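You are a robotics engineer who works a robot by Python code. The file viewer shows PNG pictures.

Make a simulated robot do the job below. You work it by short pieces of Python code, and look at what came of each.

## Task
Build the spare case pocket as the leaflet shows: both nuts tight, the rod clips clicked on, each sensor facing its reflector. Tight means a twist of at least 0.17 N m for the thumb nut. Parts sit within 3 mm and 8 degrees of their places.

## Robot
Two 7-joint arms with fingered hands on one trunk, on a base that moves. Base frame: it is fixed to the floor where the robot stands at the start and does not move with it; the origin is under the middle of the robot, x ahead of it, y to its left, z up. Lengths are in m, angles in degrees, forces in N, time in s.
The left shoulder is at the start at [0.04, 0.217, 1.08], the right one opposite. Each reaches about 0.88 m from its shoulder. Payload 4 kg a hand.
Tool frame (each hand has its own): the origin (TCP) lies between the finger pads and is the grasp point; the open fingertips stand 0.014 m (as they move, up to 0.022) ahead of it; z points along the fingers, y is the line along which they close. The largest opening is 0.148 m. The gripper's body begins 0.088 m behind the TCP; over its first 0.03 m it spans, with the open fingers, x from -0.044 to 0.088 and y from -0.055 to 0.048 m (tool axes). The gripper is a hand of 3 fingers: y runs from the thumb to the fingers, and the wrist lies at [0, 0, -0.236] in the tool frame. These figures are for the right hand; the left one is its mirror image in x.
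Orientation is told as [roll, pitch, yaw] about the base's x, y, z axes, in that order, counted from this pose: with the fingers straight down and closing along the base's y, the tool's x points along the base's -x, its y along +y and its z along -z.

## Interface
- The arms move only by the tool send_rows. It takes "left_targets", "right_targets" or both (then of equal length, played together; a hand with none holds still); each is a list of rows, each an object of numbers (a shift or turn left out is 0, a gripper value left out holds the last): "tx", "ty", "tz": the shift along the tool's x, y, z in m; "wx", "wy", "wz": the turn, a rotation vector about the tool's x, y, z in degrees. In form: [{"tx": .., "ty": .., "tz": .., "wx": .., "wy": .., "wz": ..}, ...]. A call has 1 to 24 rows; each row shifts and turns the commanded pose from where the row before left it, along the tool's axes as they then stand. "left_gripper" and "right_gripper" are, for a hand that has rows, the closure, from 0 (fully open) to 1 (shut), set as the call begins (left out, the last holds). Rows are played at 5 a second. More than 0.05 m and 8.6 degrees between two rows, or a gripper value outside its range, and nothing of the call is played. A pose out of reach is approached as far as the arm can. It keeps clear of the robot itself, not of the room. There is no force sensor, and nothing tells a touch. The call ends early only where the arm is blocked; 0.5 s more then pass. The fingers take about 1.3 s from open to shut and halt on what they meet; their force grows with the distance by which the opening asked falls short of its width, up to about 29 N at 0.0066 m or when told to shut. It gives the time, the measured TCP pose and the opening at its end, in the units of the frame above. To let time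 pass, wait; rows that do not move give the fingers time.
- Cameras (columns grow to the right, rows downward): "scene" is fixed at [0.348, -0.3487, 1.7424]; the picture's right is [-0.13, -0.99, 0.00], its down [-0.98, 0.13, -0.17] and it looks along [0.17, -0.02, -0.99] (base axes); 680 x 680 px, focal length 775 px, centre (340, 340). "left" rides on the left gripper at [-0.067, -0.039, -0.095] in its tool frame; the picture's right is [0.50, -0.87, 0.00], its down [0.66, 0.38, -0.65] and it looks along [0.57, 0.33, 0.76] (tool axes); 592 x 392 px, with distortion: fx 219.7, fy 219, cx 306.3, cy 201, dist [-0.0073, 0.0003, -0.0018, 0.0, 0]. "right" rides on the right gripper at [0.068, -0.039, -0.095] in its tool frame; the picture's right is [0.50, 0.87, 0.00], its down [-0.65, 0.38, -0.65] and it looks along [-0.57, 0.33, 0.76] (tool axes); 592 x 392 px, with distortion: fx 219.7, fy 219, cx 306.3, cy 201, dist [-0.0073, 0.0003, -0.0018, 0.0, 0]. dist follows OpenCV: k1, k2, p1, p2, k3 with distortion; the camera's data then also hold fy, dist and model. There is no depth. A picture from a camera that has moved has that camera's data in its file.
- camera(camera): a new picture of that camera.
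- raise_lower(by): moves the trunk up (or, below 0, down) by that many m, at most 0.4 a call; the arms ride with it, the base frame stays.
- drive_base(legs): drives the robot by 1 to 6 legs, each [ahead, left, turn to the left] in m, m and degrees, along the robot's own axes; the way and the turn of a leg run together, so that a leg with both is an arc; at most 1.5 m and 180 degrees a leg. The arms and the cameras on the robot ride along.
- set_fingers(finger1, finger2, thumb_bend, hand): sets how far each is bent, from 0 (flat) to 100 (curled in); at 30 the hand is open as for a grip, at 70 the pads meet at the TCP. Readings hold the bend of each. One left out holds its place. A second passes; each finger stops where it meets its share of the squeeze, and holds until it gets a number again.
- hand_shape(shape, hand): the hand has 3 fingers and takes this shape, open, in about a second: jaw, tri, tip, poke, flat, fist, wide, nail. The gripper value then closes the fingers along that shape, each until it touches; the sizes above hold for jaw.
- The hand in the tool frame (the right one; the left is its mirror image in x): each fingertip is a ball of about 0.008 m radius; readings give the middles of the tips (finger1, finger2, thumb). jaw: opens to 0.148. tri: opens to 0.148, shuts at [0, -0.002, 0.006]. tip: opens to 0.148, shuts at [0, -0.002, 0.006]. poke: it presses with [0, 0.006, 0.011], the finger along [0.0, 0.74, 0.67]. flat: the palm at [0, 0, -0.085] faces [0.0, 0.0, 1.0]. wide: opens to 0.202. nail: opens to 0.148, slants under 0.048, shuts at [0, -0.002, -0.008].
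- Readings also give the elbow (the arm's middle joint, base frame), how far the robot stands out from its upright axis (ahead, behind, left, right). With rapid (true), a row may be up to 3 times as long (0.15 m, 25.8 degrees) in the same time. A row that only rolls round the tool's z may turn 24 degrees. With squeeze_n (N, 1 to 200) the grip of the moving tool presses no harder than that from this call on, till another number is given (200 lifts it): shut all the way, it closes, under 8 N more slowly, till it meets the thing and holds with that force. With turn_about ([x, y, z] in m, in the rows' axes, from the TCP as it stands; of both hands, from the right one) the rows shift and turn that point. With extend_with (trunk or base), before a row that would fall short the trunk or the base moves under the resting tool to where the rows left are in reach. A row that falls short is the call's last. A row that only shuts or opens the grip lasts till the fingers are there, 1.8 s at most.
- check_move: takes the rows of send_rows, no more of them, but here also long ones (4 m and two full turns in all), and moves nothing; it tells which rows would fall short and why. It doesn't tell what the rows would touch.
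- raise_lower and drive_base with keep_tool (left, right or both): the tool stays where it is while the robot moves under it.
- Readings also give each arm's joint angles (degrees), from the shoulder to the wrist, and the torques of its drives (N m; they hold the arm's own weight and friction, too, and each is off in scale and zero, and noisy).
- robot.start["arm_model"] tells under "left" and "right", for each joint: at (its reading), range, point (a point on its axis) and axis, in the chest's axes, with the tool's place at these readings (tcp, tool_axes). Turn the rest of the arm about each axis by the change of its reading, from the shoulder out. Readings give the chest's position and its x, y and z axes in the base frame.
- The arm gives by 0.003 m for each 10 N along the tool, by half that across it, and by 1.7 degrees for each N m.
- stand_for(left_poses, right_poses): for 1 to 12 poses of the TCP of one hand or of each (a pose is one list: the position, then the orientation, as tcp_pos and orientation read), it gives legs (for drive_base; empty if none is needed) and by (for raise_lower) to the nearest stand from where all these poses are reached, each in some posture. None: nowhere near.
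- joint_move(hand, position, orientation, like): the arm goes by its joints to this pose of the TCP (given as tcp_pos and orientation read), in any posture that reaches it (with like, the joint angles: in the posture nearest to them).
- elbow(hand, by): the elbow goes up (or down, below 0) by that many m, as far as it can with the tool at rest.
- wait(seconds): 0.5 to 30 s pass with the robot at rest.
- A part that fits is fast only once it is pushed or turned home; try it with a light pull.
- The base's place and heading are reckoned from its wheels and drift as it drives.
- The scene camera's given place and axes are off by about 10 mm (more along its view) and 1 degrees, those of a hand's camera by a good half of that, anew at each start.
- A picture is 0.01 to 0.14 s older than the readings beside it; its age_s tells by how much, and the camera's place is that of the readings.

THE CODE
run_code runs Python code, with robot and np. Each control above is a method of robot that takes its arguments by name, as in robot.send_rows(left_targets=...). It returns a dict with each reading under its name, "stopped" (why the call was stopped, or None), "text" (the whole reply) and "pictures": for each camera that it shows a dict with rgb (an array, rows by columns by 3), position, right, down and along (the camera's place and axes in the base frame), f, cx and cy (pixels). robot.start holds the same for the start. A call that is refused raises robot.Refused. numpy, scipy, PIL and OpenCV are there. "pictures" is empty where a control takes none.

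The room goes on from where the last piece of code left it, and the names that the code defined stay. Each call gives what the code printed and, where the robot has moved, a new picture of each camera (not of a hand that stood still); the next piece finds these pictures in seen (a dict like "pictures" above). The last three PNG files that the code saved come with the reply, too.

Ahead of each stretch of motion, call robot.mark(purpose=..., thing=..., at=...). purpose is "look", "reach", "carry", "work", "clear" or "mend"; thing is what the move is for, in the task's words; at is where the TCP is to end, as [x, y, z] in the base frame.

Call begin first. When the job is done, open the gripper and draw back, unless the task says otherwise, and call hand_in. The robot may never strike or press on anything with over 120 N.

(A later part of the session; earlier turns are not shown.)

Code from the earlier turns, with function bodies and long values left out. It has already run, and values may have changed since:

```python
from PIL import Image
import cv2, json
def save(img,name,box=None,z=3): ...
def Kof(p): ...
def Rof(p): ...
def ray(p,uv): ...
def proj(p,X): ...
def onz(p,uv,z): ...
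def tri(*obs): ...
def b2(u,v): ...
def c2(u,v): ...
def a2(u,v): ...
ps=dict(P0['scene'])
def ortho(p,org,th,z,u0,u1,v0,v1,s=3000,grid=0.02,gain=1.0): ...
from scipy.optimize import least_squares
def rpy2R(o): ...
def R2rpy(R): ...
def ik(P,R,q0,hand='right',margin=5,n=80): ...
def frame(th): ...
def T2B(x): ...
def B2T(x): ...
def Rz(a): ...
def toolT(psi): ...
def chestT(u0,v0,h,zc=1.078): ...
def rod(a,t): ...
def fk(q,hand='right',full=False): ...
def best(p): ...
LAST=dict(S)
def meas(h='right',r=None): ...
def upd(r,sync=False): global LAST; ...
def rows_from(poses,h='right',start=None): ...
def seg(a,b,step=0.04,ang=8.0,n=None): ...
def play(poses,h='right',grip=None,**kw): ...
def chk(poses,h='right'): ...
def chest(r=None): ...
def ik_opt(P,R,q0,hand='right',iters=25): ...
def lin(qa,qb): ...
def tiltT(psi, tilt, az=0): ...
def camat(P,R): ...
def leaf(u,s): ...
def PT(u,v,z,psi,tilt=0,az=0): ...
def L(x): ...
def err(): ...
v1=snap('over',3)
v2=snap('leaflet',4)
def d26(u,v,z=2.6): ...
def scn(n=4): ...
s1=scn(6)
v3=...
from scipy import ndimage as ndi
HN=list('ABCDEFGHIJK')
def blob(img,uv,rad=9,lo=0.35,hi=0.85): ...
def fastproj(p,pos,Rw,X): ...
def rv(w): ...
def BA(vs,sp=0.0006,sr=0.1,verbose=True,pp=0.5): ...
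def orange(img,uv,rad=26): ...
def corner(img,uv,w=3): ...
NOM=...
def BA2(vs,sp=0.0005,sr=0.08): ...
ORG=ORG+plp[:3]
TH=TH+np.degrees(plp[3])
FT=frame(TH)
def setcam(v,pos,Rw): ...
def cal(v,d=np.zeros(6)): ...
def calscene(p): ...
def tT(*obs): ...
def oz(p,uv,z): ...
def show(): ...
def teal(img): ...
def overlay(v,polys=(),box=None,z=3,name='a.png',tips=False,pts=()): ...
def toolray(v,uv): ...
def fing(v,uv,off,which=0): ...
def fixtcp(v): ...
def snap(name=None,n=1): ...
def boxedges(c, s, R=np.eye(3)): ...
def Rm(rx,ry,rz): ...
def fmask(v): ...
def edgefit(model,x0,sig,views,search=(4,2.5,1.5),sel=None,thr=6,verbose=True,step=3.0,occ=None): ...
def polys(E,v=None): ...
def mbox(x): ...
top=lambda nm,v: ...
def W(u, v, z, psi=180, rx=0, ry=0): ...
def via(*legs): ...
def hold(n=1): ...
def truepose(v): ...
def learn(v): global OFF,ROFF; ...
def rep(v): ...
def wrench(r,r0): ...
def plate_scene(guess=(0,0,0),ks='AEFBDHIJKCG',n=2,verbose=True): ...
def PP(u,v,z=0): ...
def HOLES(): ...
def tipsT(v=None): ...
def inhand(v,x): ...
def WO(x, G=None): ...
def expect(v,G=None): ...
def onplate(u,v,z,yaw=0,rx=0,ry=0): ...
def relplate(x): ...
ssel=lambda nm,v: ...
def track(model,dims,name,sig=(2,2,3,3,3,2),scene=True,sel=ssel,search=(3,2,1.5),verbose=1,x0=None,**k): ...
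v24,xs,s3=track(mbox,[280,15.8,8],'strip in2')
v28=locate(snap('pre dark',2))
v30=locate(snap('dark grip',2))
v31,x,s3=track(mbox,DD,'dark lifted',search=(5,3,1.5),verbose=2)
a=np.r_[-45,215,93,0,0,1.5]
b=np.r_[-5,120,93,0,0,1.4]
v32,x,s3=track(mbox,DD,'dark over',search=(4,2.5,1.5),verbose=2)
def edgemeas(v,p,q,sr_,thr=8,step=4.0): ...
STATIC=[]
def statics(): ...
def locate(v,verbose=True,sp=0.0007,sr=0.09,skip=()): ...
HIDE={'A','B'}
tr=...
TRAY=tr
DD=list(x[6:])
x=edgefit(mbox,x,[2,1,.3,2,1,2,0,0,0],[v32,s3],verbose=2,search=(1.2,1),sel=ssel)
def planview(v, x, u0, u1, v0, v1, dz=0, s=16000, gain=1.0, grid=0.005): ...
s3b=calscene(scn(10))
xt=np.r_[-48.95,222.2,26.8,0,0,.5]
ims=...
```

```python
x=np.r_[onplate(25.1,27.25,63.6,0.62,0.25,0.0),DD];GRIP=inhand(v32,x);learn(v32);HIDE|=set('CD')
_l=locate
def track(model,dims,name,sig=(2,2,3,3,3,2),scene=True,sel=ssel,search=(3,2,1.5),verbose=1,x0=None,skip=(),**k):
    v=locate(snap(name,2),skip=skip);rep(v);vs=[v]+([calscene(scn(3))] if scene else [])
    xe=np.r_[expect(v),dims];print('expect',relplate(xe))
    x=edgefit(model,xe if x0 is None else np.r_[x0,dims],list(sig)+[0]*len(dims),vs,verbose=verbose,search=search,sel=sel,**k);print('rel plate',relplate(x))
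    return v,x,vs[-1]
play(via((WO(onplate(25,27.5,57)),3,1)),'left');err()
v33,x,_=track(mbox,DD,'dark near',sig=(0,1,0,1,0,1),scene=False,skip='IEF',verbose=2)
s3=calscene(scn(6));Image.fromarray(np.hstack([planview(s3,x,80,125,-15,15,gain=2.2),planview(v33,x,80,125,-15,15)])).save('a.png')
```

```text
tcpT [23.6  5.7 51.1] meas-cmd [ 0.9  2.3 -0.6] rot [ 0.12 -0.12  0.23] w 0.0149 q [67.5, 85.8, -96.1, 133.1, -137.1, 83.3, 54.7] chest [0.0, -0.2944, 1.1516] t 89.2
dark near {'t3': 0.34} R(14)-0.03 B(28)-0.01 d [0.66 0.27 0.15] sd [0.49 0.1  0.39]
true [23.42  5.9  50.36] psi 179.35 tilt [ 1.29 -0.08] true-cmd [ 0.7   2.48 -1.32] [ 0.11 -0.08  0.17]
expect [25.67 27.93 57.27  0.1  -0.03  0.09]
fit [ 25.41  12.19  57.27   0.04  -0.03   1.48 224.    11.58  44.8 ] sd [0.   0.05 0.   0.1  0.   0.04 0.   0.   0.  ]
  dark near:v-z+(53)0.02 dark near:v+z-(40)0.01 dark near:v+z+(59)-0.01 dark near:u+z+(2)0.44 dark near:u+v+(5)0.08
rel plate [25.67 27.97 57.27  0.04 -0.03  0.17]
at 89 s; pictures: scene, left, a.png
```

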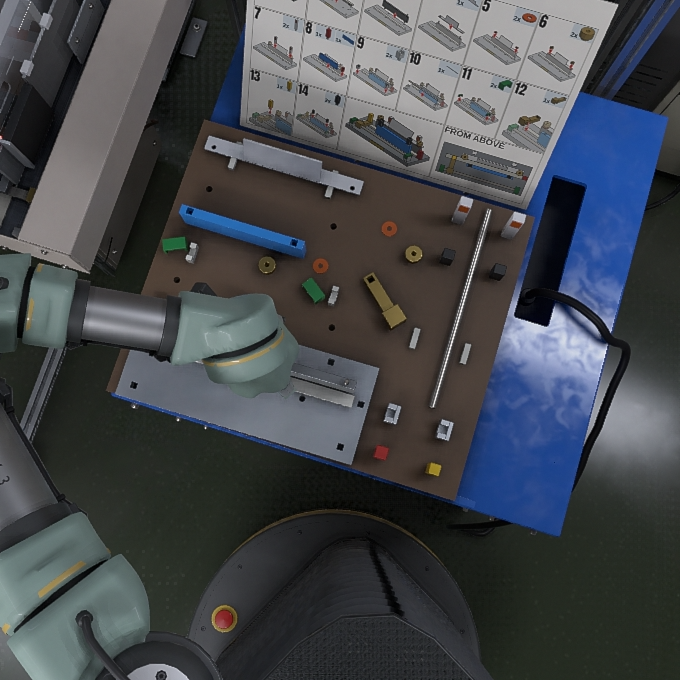

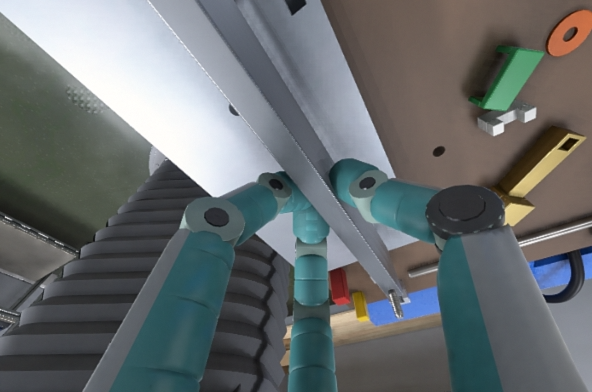

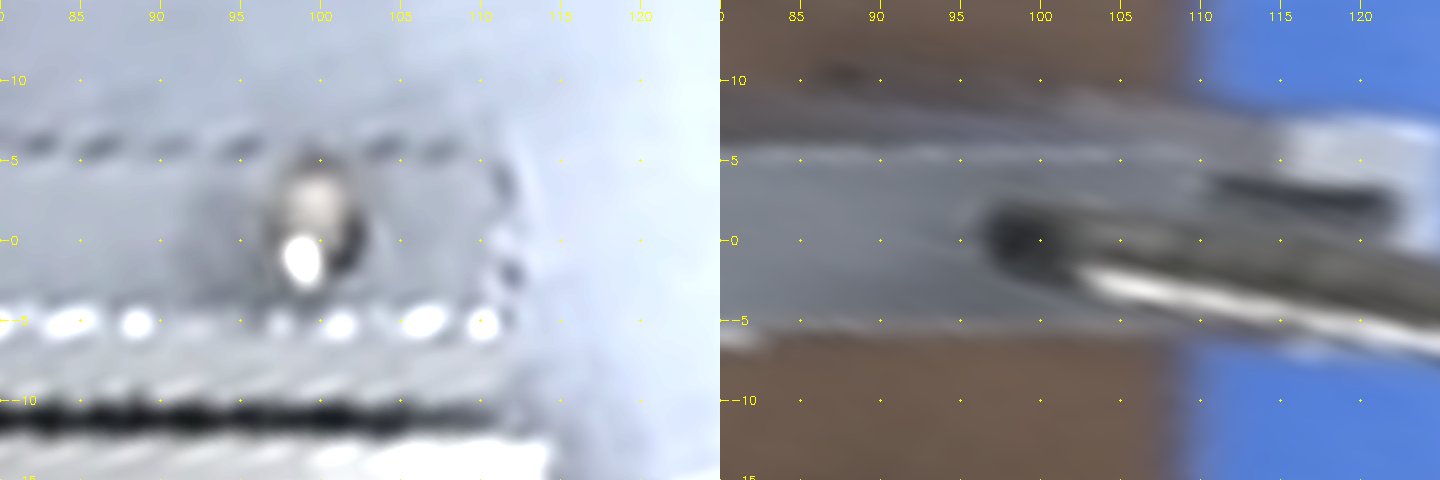

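```python
x[0]+=0.2;GRIP=inhand(v33,x);learn(v33);T0=LAST['left_joint torques']
play(via((WO(onplate(25,27.5,55.5)),3,1),(WO(onplate(25,27.5,49)),2.2,1)),'left');err();print(wrench(LAST,T0))
v34,x,_=track(mbox,DD,'dark in',sig=(0,1,1,1,0.5,1),scene=False,skip='IEF',verbose=2)
s3=calscene(scn(6));Image.fromarray(np.hstack([planview(s3,x,80,125,-15,15,gain=2.2),planview(v34,x,80,125,-15,15)])).save('a.png')
```

```text
tcpT [22.1  4.  42.5] meas-cmd [ 0.2  1.  -0.9] rot [ 0.16 -0.04 -0.2 ] w 0.0149 q [66.3, 85.3, -96.7, 132.3, -137.7, 81.8, 55.0] chest [0.0, -0.2944, 1.1516] t 90.3
(array([-0.1, -1.2,  1.9]), array([-0.01,  0.17,  0.03,  0.65, -0.03,  0.12,  0.03]))
dark in {'t3': 0.12} R(17)0.01 B(26)-0.02 d [ 0.14 -0.58  0.43] sd [0.4  0.09 0.35]
true [23.56  5.25 41.01] psi 178.95 tilt [ 1.19 -0.03] true-cmd [ 1.72  2.32 -2.4 ] [ 0.05 -0.05 -0.06]
expect [26.05 27.31 47.91 -0.07  0.04 -0.23]
fit [ 25.8   11.41  47.4    0.09   0.09   1.37 224.    11.58  44.8 ] sd [0.   0.15 0.45 0.16 0.23 0.07 0.   0.   0.  ]
  dark in:v-z+(53)0.17 dark in:v+z-(36)0.08 dark in:v+z+(60)-0.03 dark in:u+z+(2)-0.65 dark in:u+v+(8)-0.02
rel plate [26.04 27.18 47.4   0.09  0.09  0.07]
at 90 s; pictures: scene, left, a.png
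```

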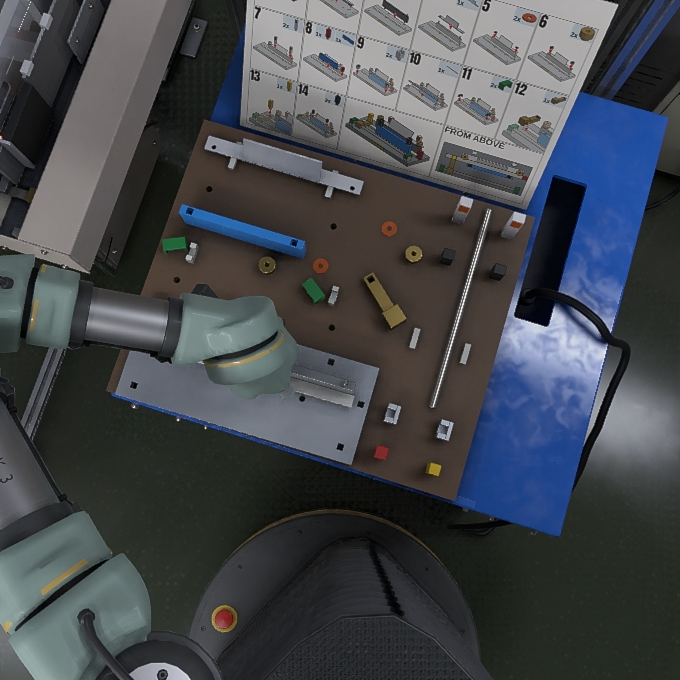

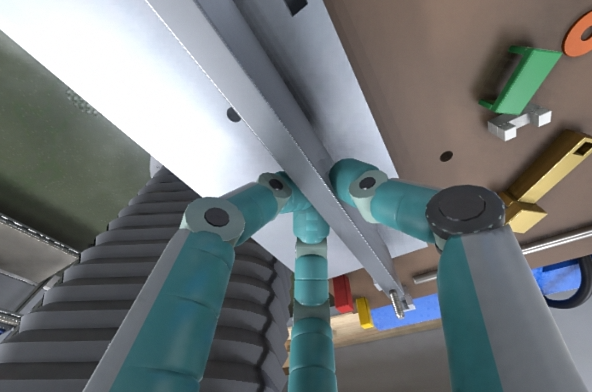

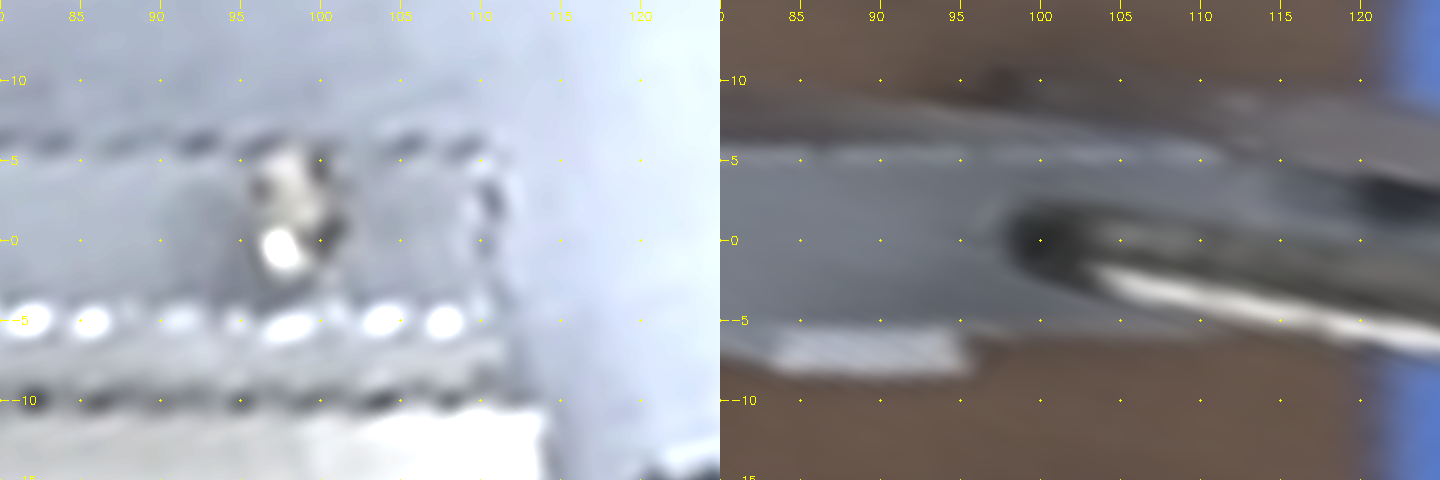

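```python
robot.mark(purpose='work',thing='dark rail',at=L(WO(onplate(25,27.5,45))[0]))
play(via((WO(onplate(25,27.5,39.5)),2.5,1)),'left');err();show();print(wrench(LAST,T0))
v35,x,_=track(mbox,DD,'dark home',sig=(0,1,3,1,0.5,1),scene=False,skip='IEF',verbose=2,x0=onplate(25,27.5,45))
play(via((WO(onplate(25,27.5,49)),4,1)),'left');err();show();print(wrench(LAST,T0))
v36,x,_=track(mbox,DD,'dark pull',sig=(0,1,3,1,0.5,1),scene=False,skip='IEF',verbose=2,x0=onplate(25,27.5,46.5))
```

```text
tcpT [23.6  4.  38.1] meas-cmd [1.7 1.1 4.2] rot [ 0.46 -0.15 -0.1 ] w 0.015 q [65.5, 85.0, -97.0, 131.8, -138.3, 80.7, 55.6] chest [-0.0, -0.2939, 1.1496] t 91.4
shape jaw w 0.015 bend [72.0, 71.0, 64.0] tips [[-3.4, 5.4, 3.9], [6.9, 4.6, 2.6], [0.5, -16.4, 4.7]]
(array([ 0.9, -0.1, -8.6]), array([-2.22, -0.99, -1.48, -0.59,  0.14, -0.08, -0.04]))
dark home {'t3': 0.24} R(17)0.01 B(27)0.01 d [ 0.81 -0.09  0.33] sd [0.45 0.09 0.35]
true [23.24  5.34 36.83] psi 178.91 tilt [ 1.49 -0.12] true-cmd [1.4  2.4  2.91] [ 0.35 -0.14 -0.1 ]
expect [25.72 27.36 43.76  0.23 -0.06 -0.27]
fit [ 24.75  11.39  43.85   0.26  -0.06   1.24 224.    11.58  44.8 ] sd [0.   0.18 0.49 0.21 0.23 0.09 0.   0.   0.  ]
  dark home:v-z+(51)-0.01 dark home:v+z-(34)-0.03 dark home:v+z+(62)-0.11 dark home:u+z+(2)0.01 dark home:u+v+(9)-0.01
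rel plate [24.99 27.18 43.85  0.26 -0.06 -0.07]
tcpT [21.5  4.3 41.7] meas-cmd [-0.3  1.3 -1.7] rot [ 0.06 -0.14 -0.2 ] w 0.015 q [65.9, 85.4, -96.5, 132.3, -137.8, 81.7, 55.0] chest [-0.0005, -0.2933, 1.1495] t 92.5
shape jaw w 0.015 bend [72.0, 71.0, 64.0] tips [[-3.4, 5.4, 3.9], [6.9, 4.6, 2.6], [0.5, -16.4, 4.7]]
(array([-2.4, -2.2,  6.5]), array([ 0.4 ,  1.55,  0.25,  0.73,  0.48,  0.21, -0.1 ]))
dark pull {'t3': 0.03} R(17)-0.01 B(27)0.00 d [0.12 0.55 0.13] sd [0.4  0.09 0.35]
true [22.85  4.84 40.51] psi 178.90 tilt [ 1.29 -0.08] true-cmd [ 1.01  1.91 -2.91] [ 0.14 -0.1  -0.11]
expect [25.32 26.9  47.41  0.03 -0.02 -0.28]
fit [ 24.75  10.99  47.2    0.4   -0.35   1.4  224.    11.58  44.8 ] sd [0.   0.16 0.44 0.17 0.19 0.07 0.   0.   0.  ]
  dark pull:v-z+(50)0.09 dark pull:v+z-(36)0.12 dark pull:v+z+(58)-0.02 dark pull:u+z+(2)-0.68 dark pull:u+v+(8)-0.03
rel plate [24.98 26.78 47.2   0.4  -0.35  0.09]
at 92 s; pictures: scene
```

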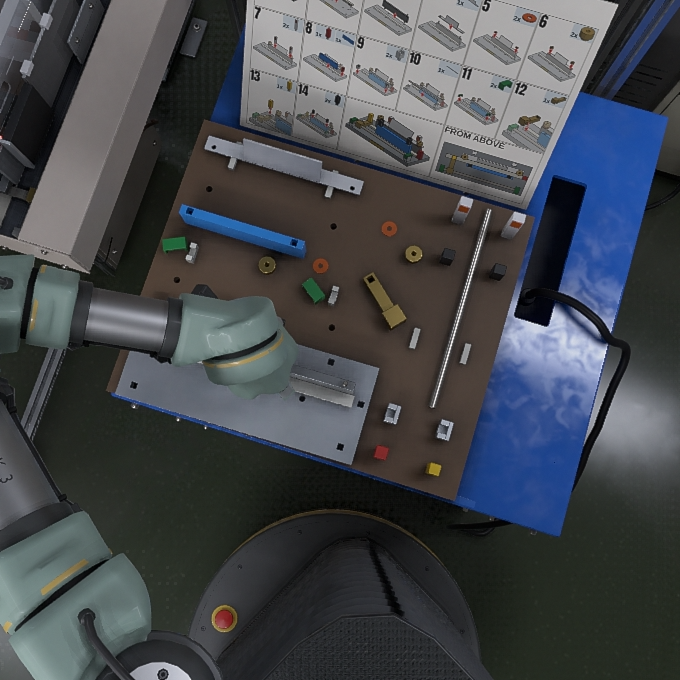

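```python
T0=LAST['left_joint torques']
play(via((WO(onplate(25,27.6,35)),3.5,1)),'left');err();show();print(wrench(LAST,T0))
play(via((WO(onplate(25,27.6,48)),4.5,1)),'left');err();print(wrench(LAST,T0))
v36,x,_=track(mbox,DD,'dark pull2',sig=(0,1,3,1,0.5,1),scene=False,skip='IEF',verbose=1,x0=onplate(25,27.5,45.5))
```

```text
tcpT [23.5  6.  35.8] meas-cmd [1.6 2.9 6.4] rot [ 0.56 -0.15 -0.1 ] w 0.0153 q [65.0, 85.0, -96.6, 131.6, -138.5, 80.4, 55.7] chest [-0.0016, -0.2939, 1.1503] t 93.8
shape jaw w 0.0153 bend [72.0, 71.0, 64.0] tips [[-3.4, 5.4, 3.9], [6.9, 4.6, 2.6], [0.1, -17.2, 4.3]]
(array([  5.5,   1.7, -27.1]), array([-5.24, -4.51, -4.33, -1.67, -0.23, -0.43,  0.11]))
tcpT [21.9  4.7 41.7] meas-cmd [ 0.   1.6 -0.7] rot [ 0.06 -0.14 -0.1 ] w 0.0152 q [65.4, 85.5, -96.0, 132.2, -137.8, 81.5, 54.9] chest [0.0011, -0.2936, 1.1499] t 95.0
(array([0. , 0.8, 0.3]), array([ 0.82, -0.03, -0.16, -0.21, -0.16,  0.  ,  0.  ]))
dark pull2 {'t3': 0.16} R(17)0.00 B(27)-0.01 d [ 0.27  0.25 -0.42] sd [0.43 0.09 0.36]
true [21.76  5.07 40.27] psi 178.85 tilt [ 1.27 -0.06] true-cmd [-0.08  2.04 -2.15] [ 0.13 -0.07 -0.16]
expect [24.25 27.16 47.17  0.01  0.01 -0.33]
fit [ 24.75  11.11  47.35   0.31  -0.73   1.27 224.    11.58  44.8 ] sd [0.   0.17 0.48 0.16 0.24 0.08 0.   0.   0.  ]
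rel plate [24.99 26.9  47.35  0.31 -0.73 -0.04]
at 95 s; pictures: scene
```

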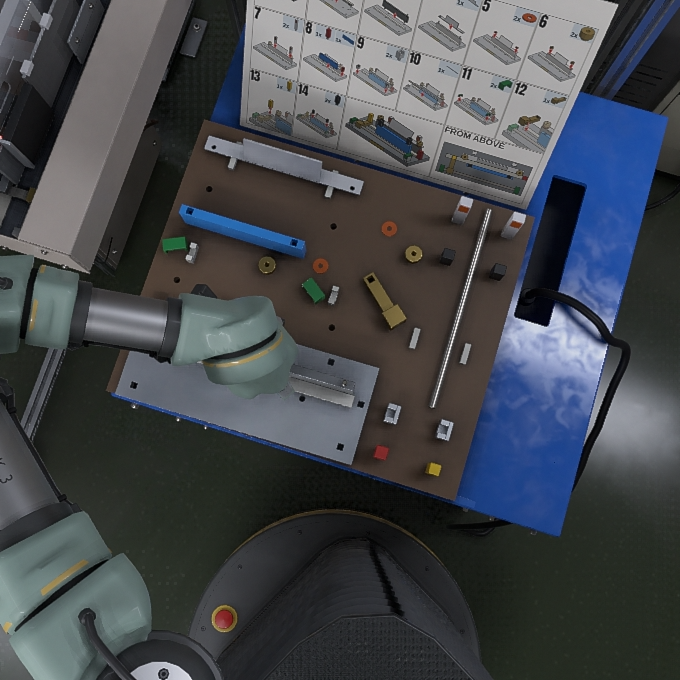

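```python
play(via((WO(onplate(25,27.6,42)),3,1)),'left')
robot.mark(purpose='clear',thing='dark rail',at=L(W(22,8,75)[0]))
play(hold(3),'left',grip=0.74,squeeze_n=200);show()
play(via((W(22,6,55,179.5,1),10),(W(15,25,90,180),25)),'left');err();show()
v37=locate(snap('after dark',2),skip='CDEFI');rep(v37)
o1=overlay(v28,box=(330,0,490,200),z=5,name=None);o2=overlay(v3,box=(0,0,160,200),z=5,name=None)
Image.fromarray(np.hstack([o1,o2])).save('a.png')
o1=overlay(v2,box=(430,110,530,310),z=5,name=None);o2=overlay(v1,box=(185,200,285,300),z=10,name=None)
Image.fromarray(np.hstack([o1,o2])).save('b.png')
save(ps['rgb'],'c.png',(195,120,375,210),9)
```

```text
shape jaw w 0.0388 bend [60.0, 60.0, 59.0] tips [[-23.1, 14.1, 5.6], [23.5, 12.6, 6.4], [-0.3, -27.6, 5.6]]
tcpT [14.9 24.3 88.4] meas-cmd [ 0.6  1.8 -3. ] rot [ 0.21  0.02 -0.12] w 0.0388 q [70.7, 87.8, -90.0, 130.6, -130.4, 90.6, 45.0] chest [0.0009, -0.2936, 1.1499] t 99.3
shape jaw w 0.0388 bend [60.0, 60.0, 59.0] tips [[-23.1, 14.1, 5.6], [23.5, 12.6, 6.4], [0.6, -27.1, 5.8]]
after dark {'G': 0.09, 't3': 0.16} R(13)-0.02 B(29)-0.12 d [ 0.43  0.84 -0.35] sd [0.14 0.14 0.25]
true [14.99 24.79 88.23] psi 179.70 tilt [0.03 0.15] true-cmd [ 0.69  2.28 -3.09] [ 0.14  0.07 -0.13]
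at 99 s; pictures: scene, left, a.png, b.png, c.png
```

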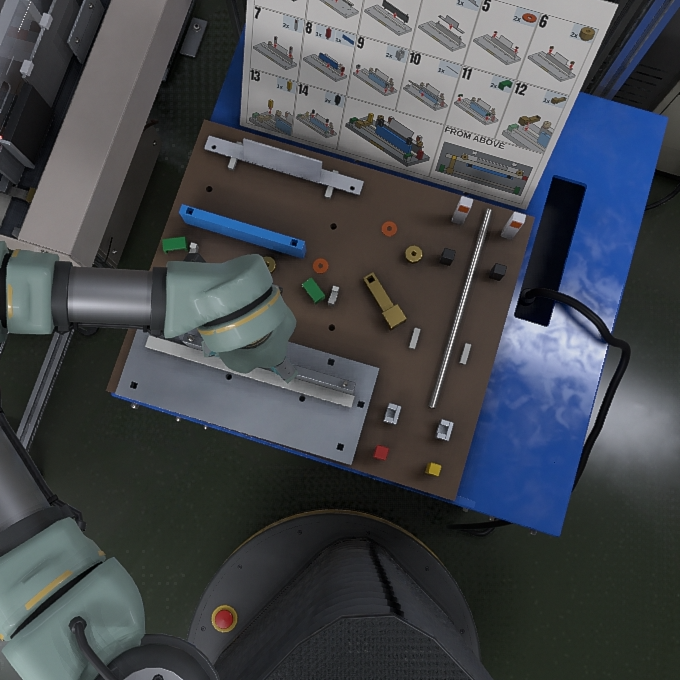

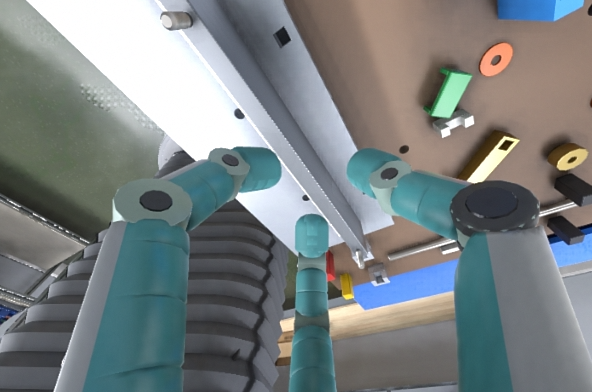

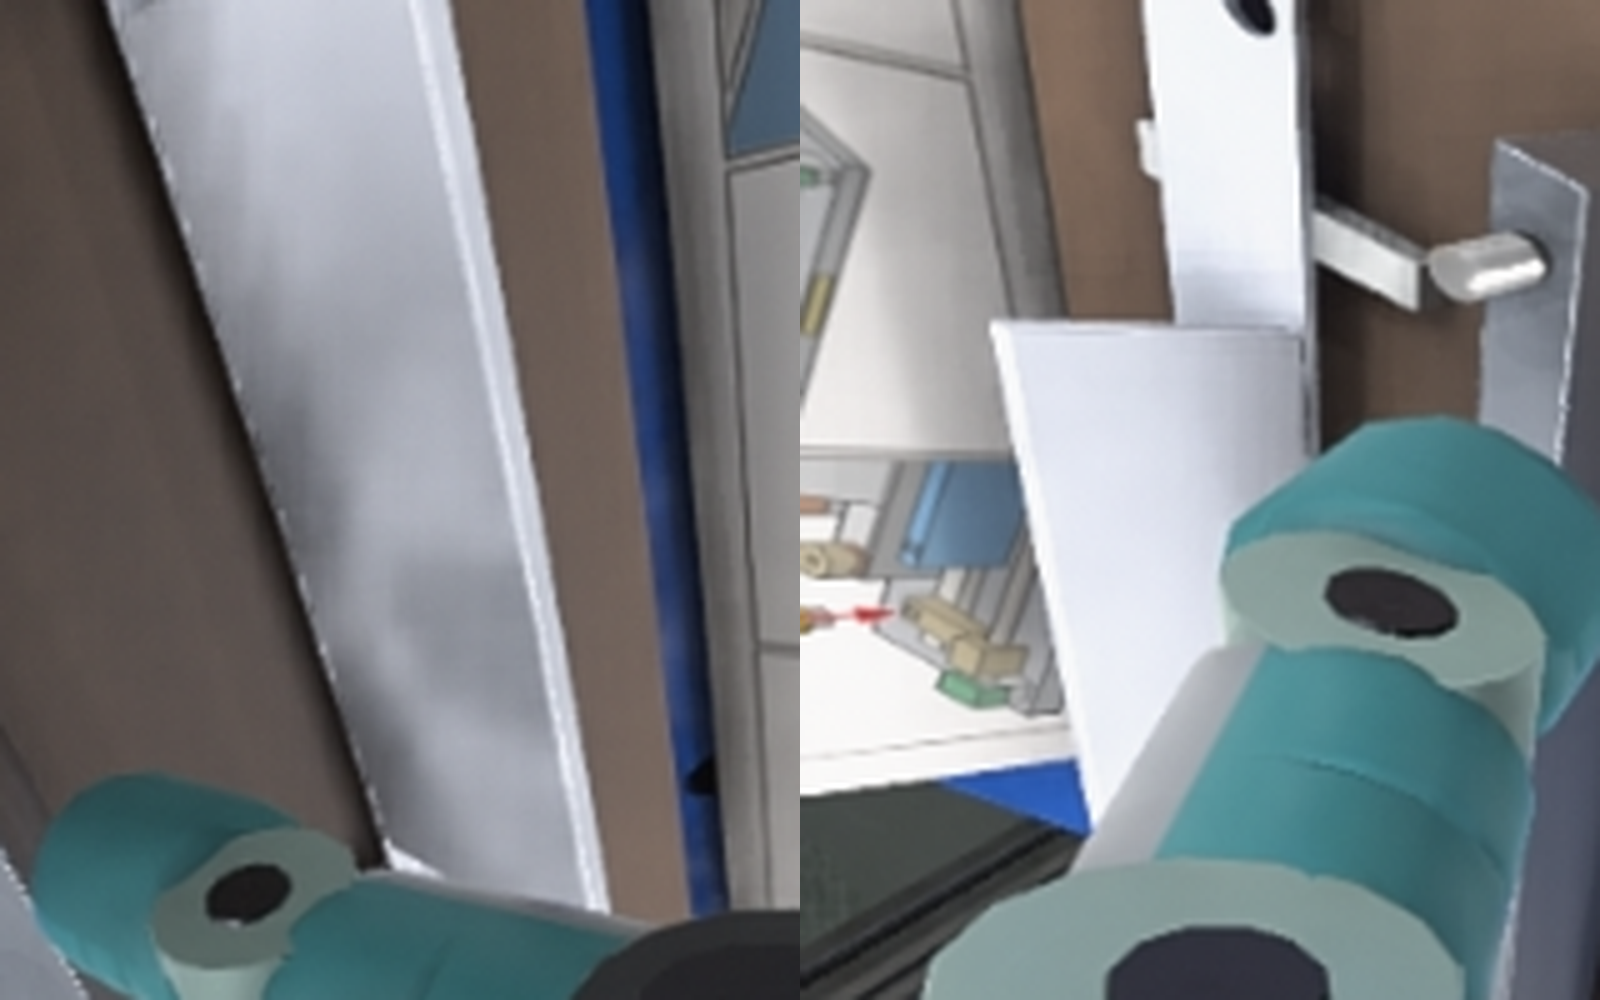

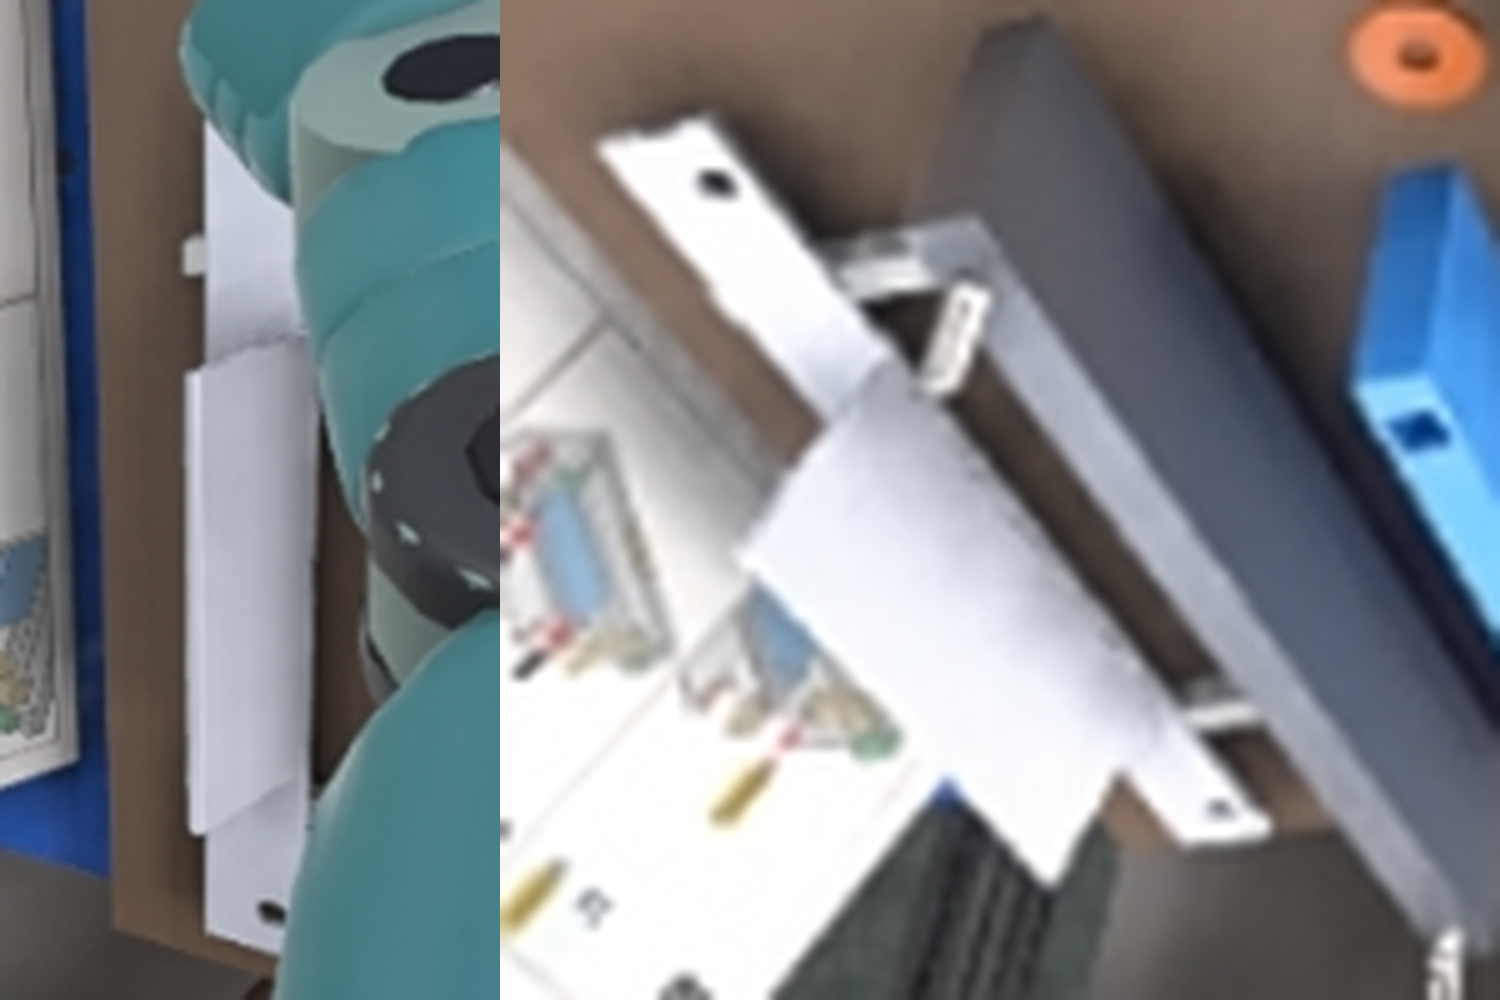

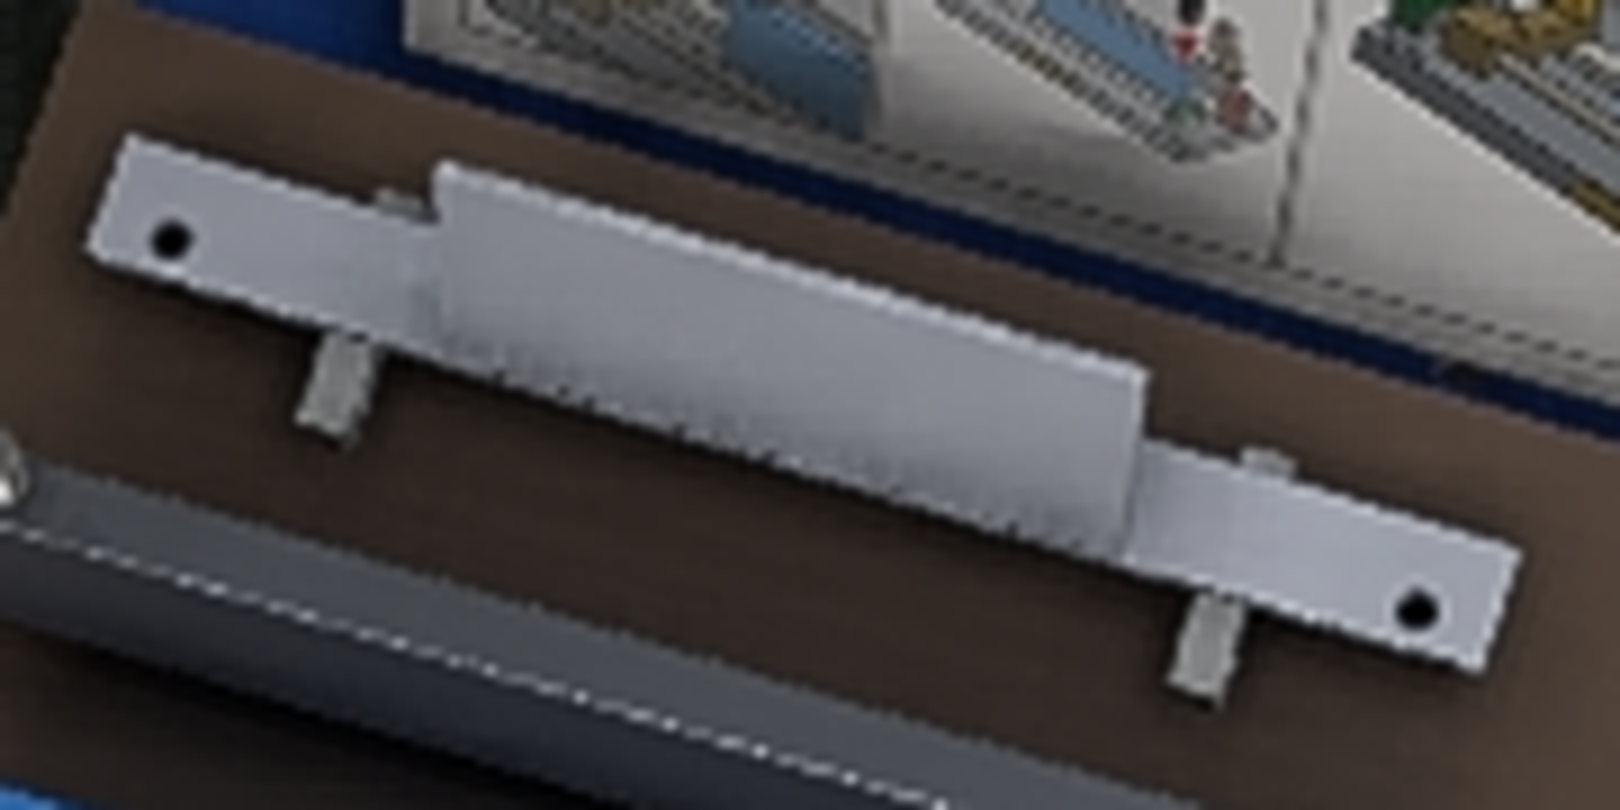

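```python
def circ(c,r,R,n=12,nm='c',up=True):
    E=[];a=np.linspace(0,2*np.pi,n+1);r=r/np.cos(np.pi/n)**0.67
    for i in range(n):
        p=c+R@[r*np.cos(a[i]),r*np.sin(a[i]),0];q=c+R@[r*np.cos(a[i+1]),r*np.sin(a[i+1]),0];E.append((p,q,R[:,2],R[:,2],nm))
    return E
def mguide(x):
    # u,v,z,rx,ry,yaw | length, vfront, vback, thick, flange length, foot v, top v, top z, flange thick, hole r
    R=Rm(*x[3:6]);o=np.array(x[:3]);Ln,vf,vb,th,Lf,v0,v1_,zt,tf,hr=x[6:16];P=lambda *a:o+R@np.array(a,float);Z=R[:,2];V=R[:,1];U=R[:,0]
    d=np.array([0,v1_-v0,zt]);d/=np.linalg.norm(d);nf=np.array([0,-d[2],d[1]]);Nf=R@nf;Dd=R@d;E=[]
    for s in(-1,1):
        t='LR'[s>0]
        E+=[(P(s*Lf/2,vf,0),P(s*Ln/2,vf,0),Z,-V,'bf'+t),(P(s*(Lf/2+8),vb,0),P(s*Ln/2,vb,0),Z,V,'bb'+t),(P(s*Ln/2,vf,0),P(s*Ln/2,vb,0),Z,s*U,'be'+t),(P(s*Lf/2,v0+(v1_-v0)*.6,zt*.6),P(s*Lf/2,v1_,zt),Nf,Nf,'fs'+t)]
        E+=circ(P(s*100,0,0),hr,R,8,'h'+t)
    E+=[(P(-Lf/2,v1_,zt),P(Lf/2,v1_,zt),Nf,Dd,'ftf'),(P(-Lf/2,v1_-tf*nf[1],zt-tf*nf[2]),P(Lf/2,v1_-tf*nf[1],zt-tf*nf[2]),-Nf,Dd,'ftb'),(P(-Ln/2,vf,-th),P(Ln/2,vf,-th),-V,-V,'bfb'),(P(-Lf/2,vf,0),P(Lf/2,vf,0),Nf,-V,'ff')]
    return E
ps['name']='sc0'
xg=edgefit(mguide,[-50.5,279,-6,0,0,.45,224,-6,14,4,110,-5.5,7.5,36,3,3],[3,3,3,0,0,1,2,2,2,2,2,0,3,3,1,.5],[v1,v2,v3,v28,ps],verbose=2,search=(3,2,1.5),step=2)
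o1=overlay(v28,polys(mguide(xg)),box=(330,0,490,200),z=5,name=None);o2=overlay(v3,polys(mguide(xg)),box=(0,0,160,200),z=5,name=None)
Image.fromarray(np.hstack([o1,o2])).save('a.png')
overlay(ps,polys(mguide(xg)),box=(195,120,375,210),z=9,name='b.png')
xr=onplate(25,27.5,44);s3=calscene(scn(6))
ims=[planview(v37,xr,-120,-80,-12,12,dz=dz) for dz in (0,20)]+[planview(s3,xr,80,120,-12,12,dz=dz,gain=2) for dz in (0,20)]
Image.fromarray(np.vstack([np.hstack(ims[:2]),np.hstack(ims[2:])])).save('c.png')
```

```text
fit [-50.08 278.54  -7.45   0.     0.     0.49 224.48  -6.2   14.18  -0.18 111.1   -5.5    8.02  37.74   2.8    2.99] sd [0.05 0.07 0.08 0.   0.   0.02 0.15 0.07 0.08 0.13 0.14 0.   0.09 0.13 0.06 0.05]
  over:bfL(28)0.16 over:bbL(18)-0.22 over:beL(10)0.21 over:fsL(8)0.01 over:hL(3)-0.28 over:hL(3)0.01 over:hL(3)-0.21 over:hL(3)-0.33 over:hL(3)-0.34 over:hL(2)0.61 over:hL(2)0.21 over:hL(3)-0.17 over:bfR(28)-0.16 over:bbR(24)0.09 over:beR(10)-0.28 over:fsR(8)-0.06 over:hR(3)0.11 over:hR(3)0.28 over:hR(3)0.16 over:hR(3)0.03 over:hR(3)0.02 over:hR(3)0.10 over:hR(3)0.09 over:hR(3)-0.04 over:ftf(40)0.93 over:ftb(40)0.28 over:bfb(112)-0.62 over:ff(55)-0.79 leaflet:bfL(5)0.01 leaflet:bbL(24)-0.25 leaflet:beL(7)0.22 leaflet:fsL(8)-0.11 leaflet:hL(3)-0.16 leaflet:hL(3)-0.15 leaflet:hL(3)0.02 leaflet:hL(3)-0.22 leaflet:hL(1)0.09 leaflet:bbR(18)0.02 leaflet:fsR(8)0.01 leaflet:ftf(55)-1.06 leaflet:ftb(55)-0.03 leaflet:bfb(47)-0.03 leaflet:ff(41)0.00 b1:bfR(23)0.30 b1:bbR(13)-0.44 b1:fsR(8)-0.11 b1:hR(3)-1.15 b1:hR(2)-1.26 b1:ftf(29)-0.97 b1:ftb(46)-0.06 b1:bfb(26)0.12 b1:ff(3)0.43 pre dark:bfR(2)0.26 pre dark:bbR(1)0.14 pre dark:ftf(47)-0.08 pre dark:ftb(48)-0.01 pre dark:bfb(59)-0.04 pre dark:ff(55)-0.00 sc0:bfL(28)0.02 sc0:bbL(24)0.01 sc0:beL(10)-0.11 sc0:fsL(7)-0.22 sc0:hL(3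)0.13 sc0:hL(3)0.02 sc0:hL(3)0.14 sc0:hL(3)0.25 sc0:hL(3)0.11 sc0:hL(3)-0.02 sc0:hL(3)-0.02 sc0:hL(3)0.12 sc0:bfR(28)0.05 sc0:bbR(24)0.06 sc0:beR(10)0.07 sc0:fsR(8)0.39 sc0:hR(3)-0.11 sc0:hR(3)0.01 sc0:hR(3)-0.01 sc0:hR(3)0.11 sc0:hR(3)-0.15 sc0:hR(3)-0.01 sc0:hR(3)0.13 sc0:hR(3)0.14 sc0:ftf(21)-0.32 sc0:ftb(55)-0.00 sc0:bfb(112)-0.32 sc0:ff(55)-0.39
at 99 s; pictures: a.png, b.png, c.png
```

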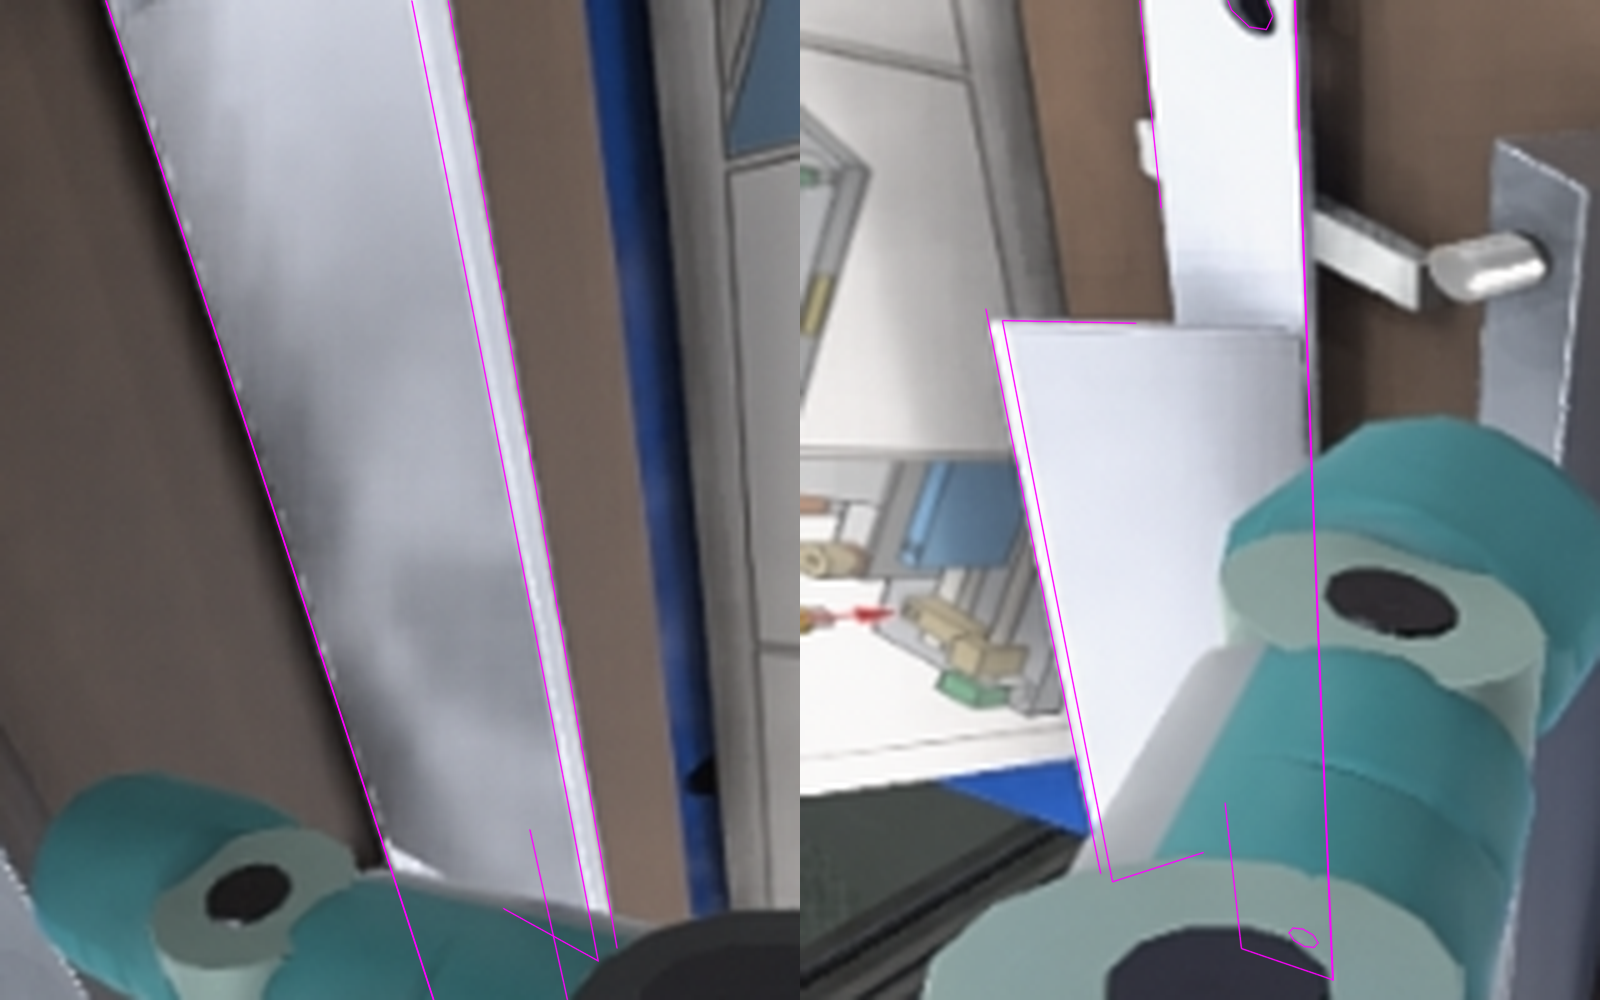

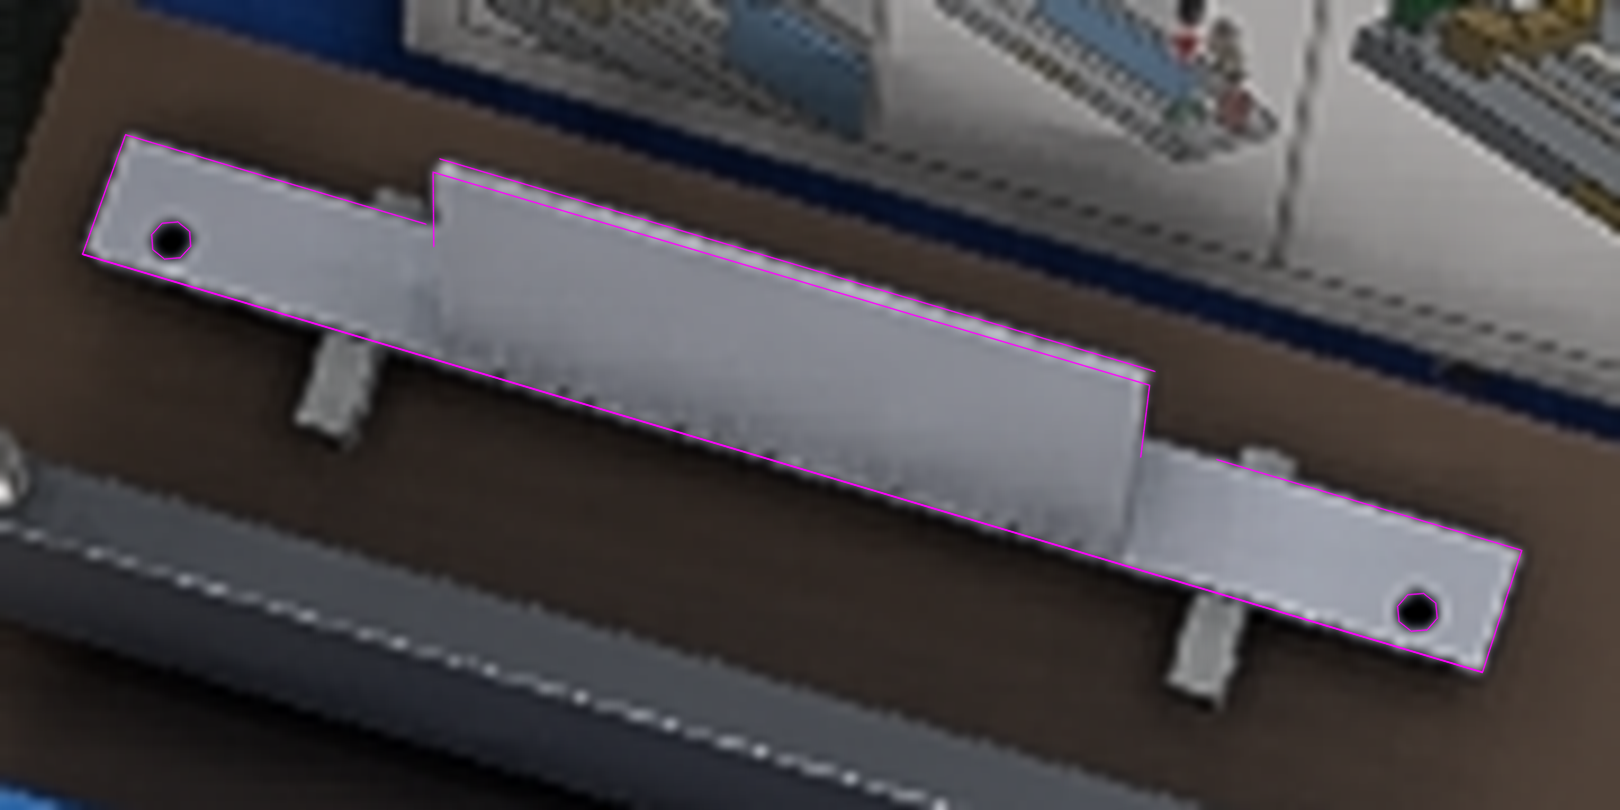

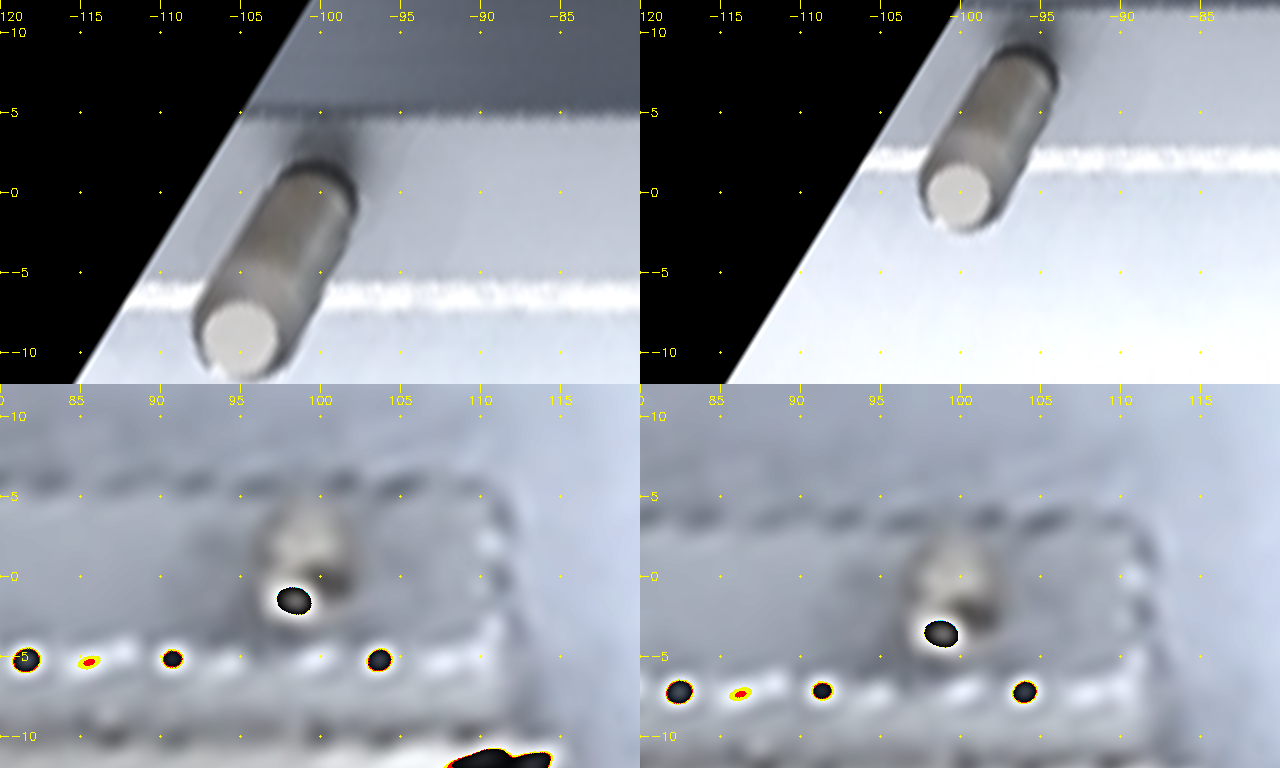

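```python
GD=[224.4,-6.15,14.15,3,111,-5.5,8.0,37.7,2.8,3.0]
gsel=lambda nm,v:nm not in('bfb',) and ('tcp' in v or nm!='ftf')
OFF=np.array([1.0,2.0,-1.5]);ROFF=np.array([0.2,0,-0.1])
robot.mark(purpose='reach',thing='top guide',at=L(W(-50,281,22.2)[0]))
pa=via((W(-30,200,85,180.5,-3),35),(W(-50,289,62,180.5,-5),30),(W(-50,289.5,47,180.5,-5),8))
print(chk(pa+seg(pa[-1],W(-50,281,22.2,180.5,-5)),'left'))
play(pa,'left',grip=0.83);err();show()
v38=locate(snap('pre guide',2),skip='CDEFIK');rep(v38);print(tipsT())
x=edgefit(mguide,np.r_[xg[:6],GD],[1,2,1,0,0,.5]+[0]*10,[v38],verbose=2,sel=gsel);overlay(v38,polys(mguide(x)),z=2.6,tips=True)
```

```text
every row is in reach
left fingertips at the last pose, as now bent (base frame): [[0.763, -0.301, 0.754], [0.745, -0.343, 0.753], [0.791, -0.339, 0.75]]
tcpT [-50.  290.6  49.4] meas-cmd [1.  3.1 0.9] rot [ 0.   -0.25 -0.19] w 0.0244 q [75.6, 54.7, -92.6, 37.8, -111.2, 95.2, -18.4] chest [0.0014, -0.2952, 1.1512] t 103.1
shape jaw w 0.0244 bend [63.0, 63.0, 63.0] tips [[-17.8, 9.0, 6.7], [16.8, 10.4, 6.6], [-0.3, -20.3, 5.3]]
pre guide {'G': 0.75, 'H': 0.09, 't1': 0.22} R(15)-0.02 B(41)-0.01 d [-0.04  0.08  0.07] sd [0.19 0.26 0.37]
true [-50.22 290.53  47.58] psi 180.43 tilt [-5.21 -0.2 ] true-cmd [ 0.78  3.03 -0.92] [-0.01 -0.21 -0.15]
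[[-67.9 280.8  41.7]
 [-33.3 279.7  42. ]
 [-50.7 310.3  40.5]]
fit [-51.65 278.14  -5.74   0.     0.     0.56 224.4   -6.15  14.15   3.   111.    -5.5    8.    37.7    2.8    3.  ] sd [0.47 0.14 0.37 0.   0.   0.03 0.   0.   0.   0.   0.   0.   0.   0.   0.   0.  ]
  pre guide:bfL(12)-0.93 pre guide:bbL(6)0.02 pre guide:bfR(18)-0.62 pre guide:bbR(16)0.19 pre guide:beR(6)0.14 pre guide:hR(3)-0.24 pre guide:hR(3)-0.50 pre guide:hR(3)-0.26 pre guide:hR(3)-0.14 pre guide:hR(3)-0.01 pre guide:hR(3)-0.00 pre guide:hR(3)-0.11 pre guide:hR(3)-0.11 pre guide:ftf(36)-0.28 pre guide:ftb(35)-1.27
at 103 s; pictures: scene, left, a.png
```

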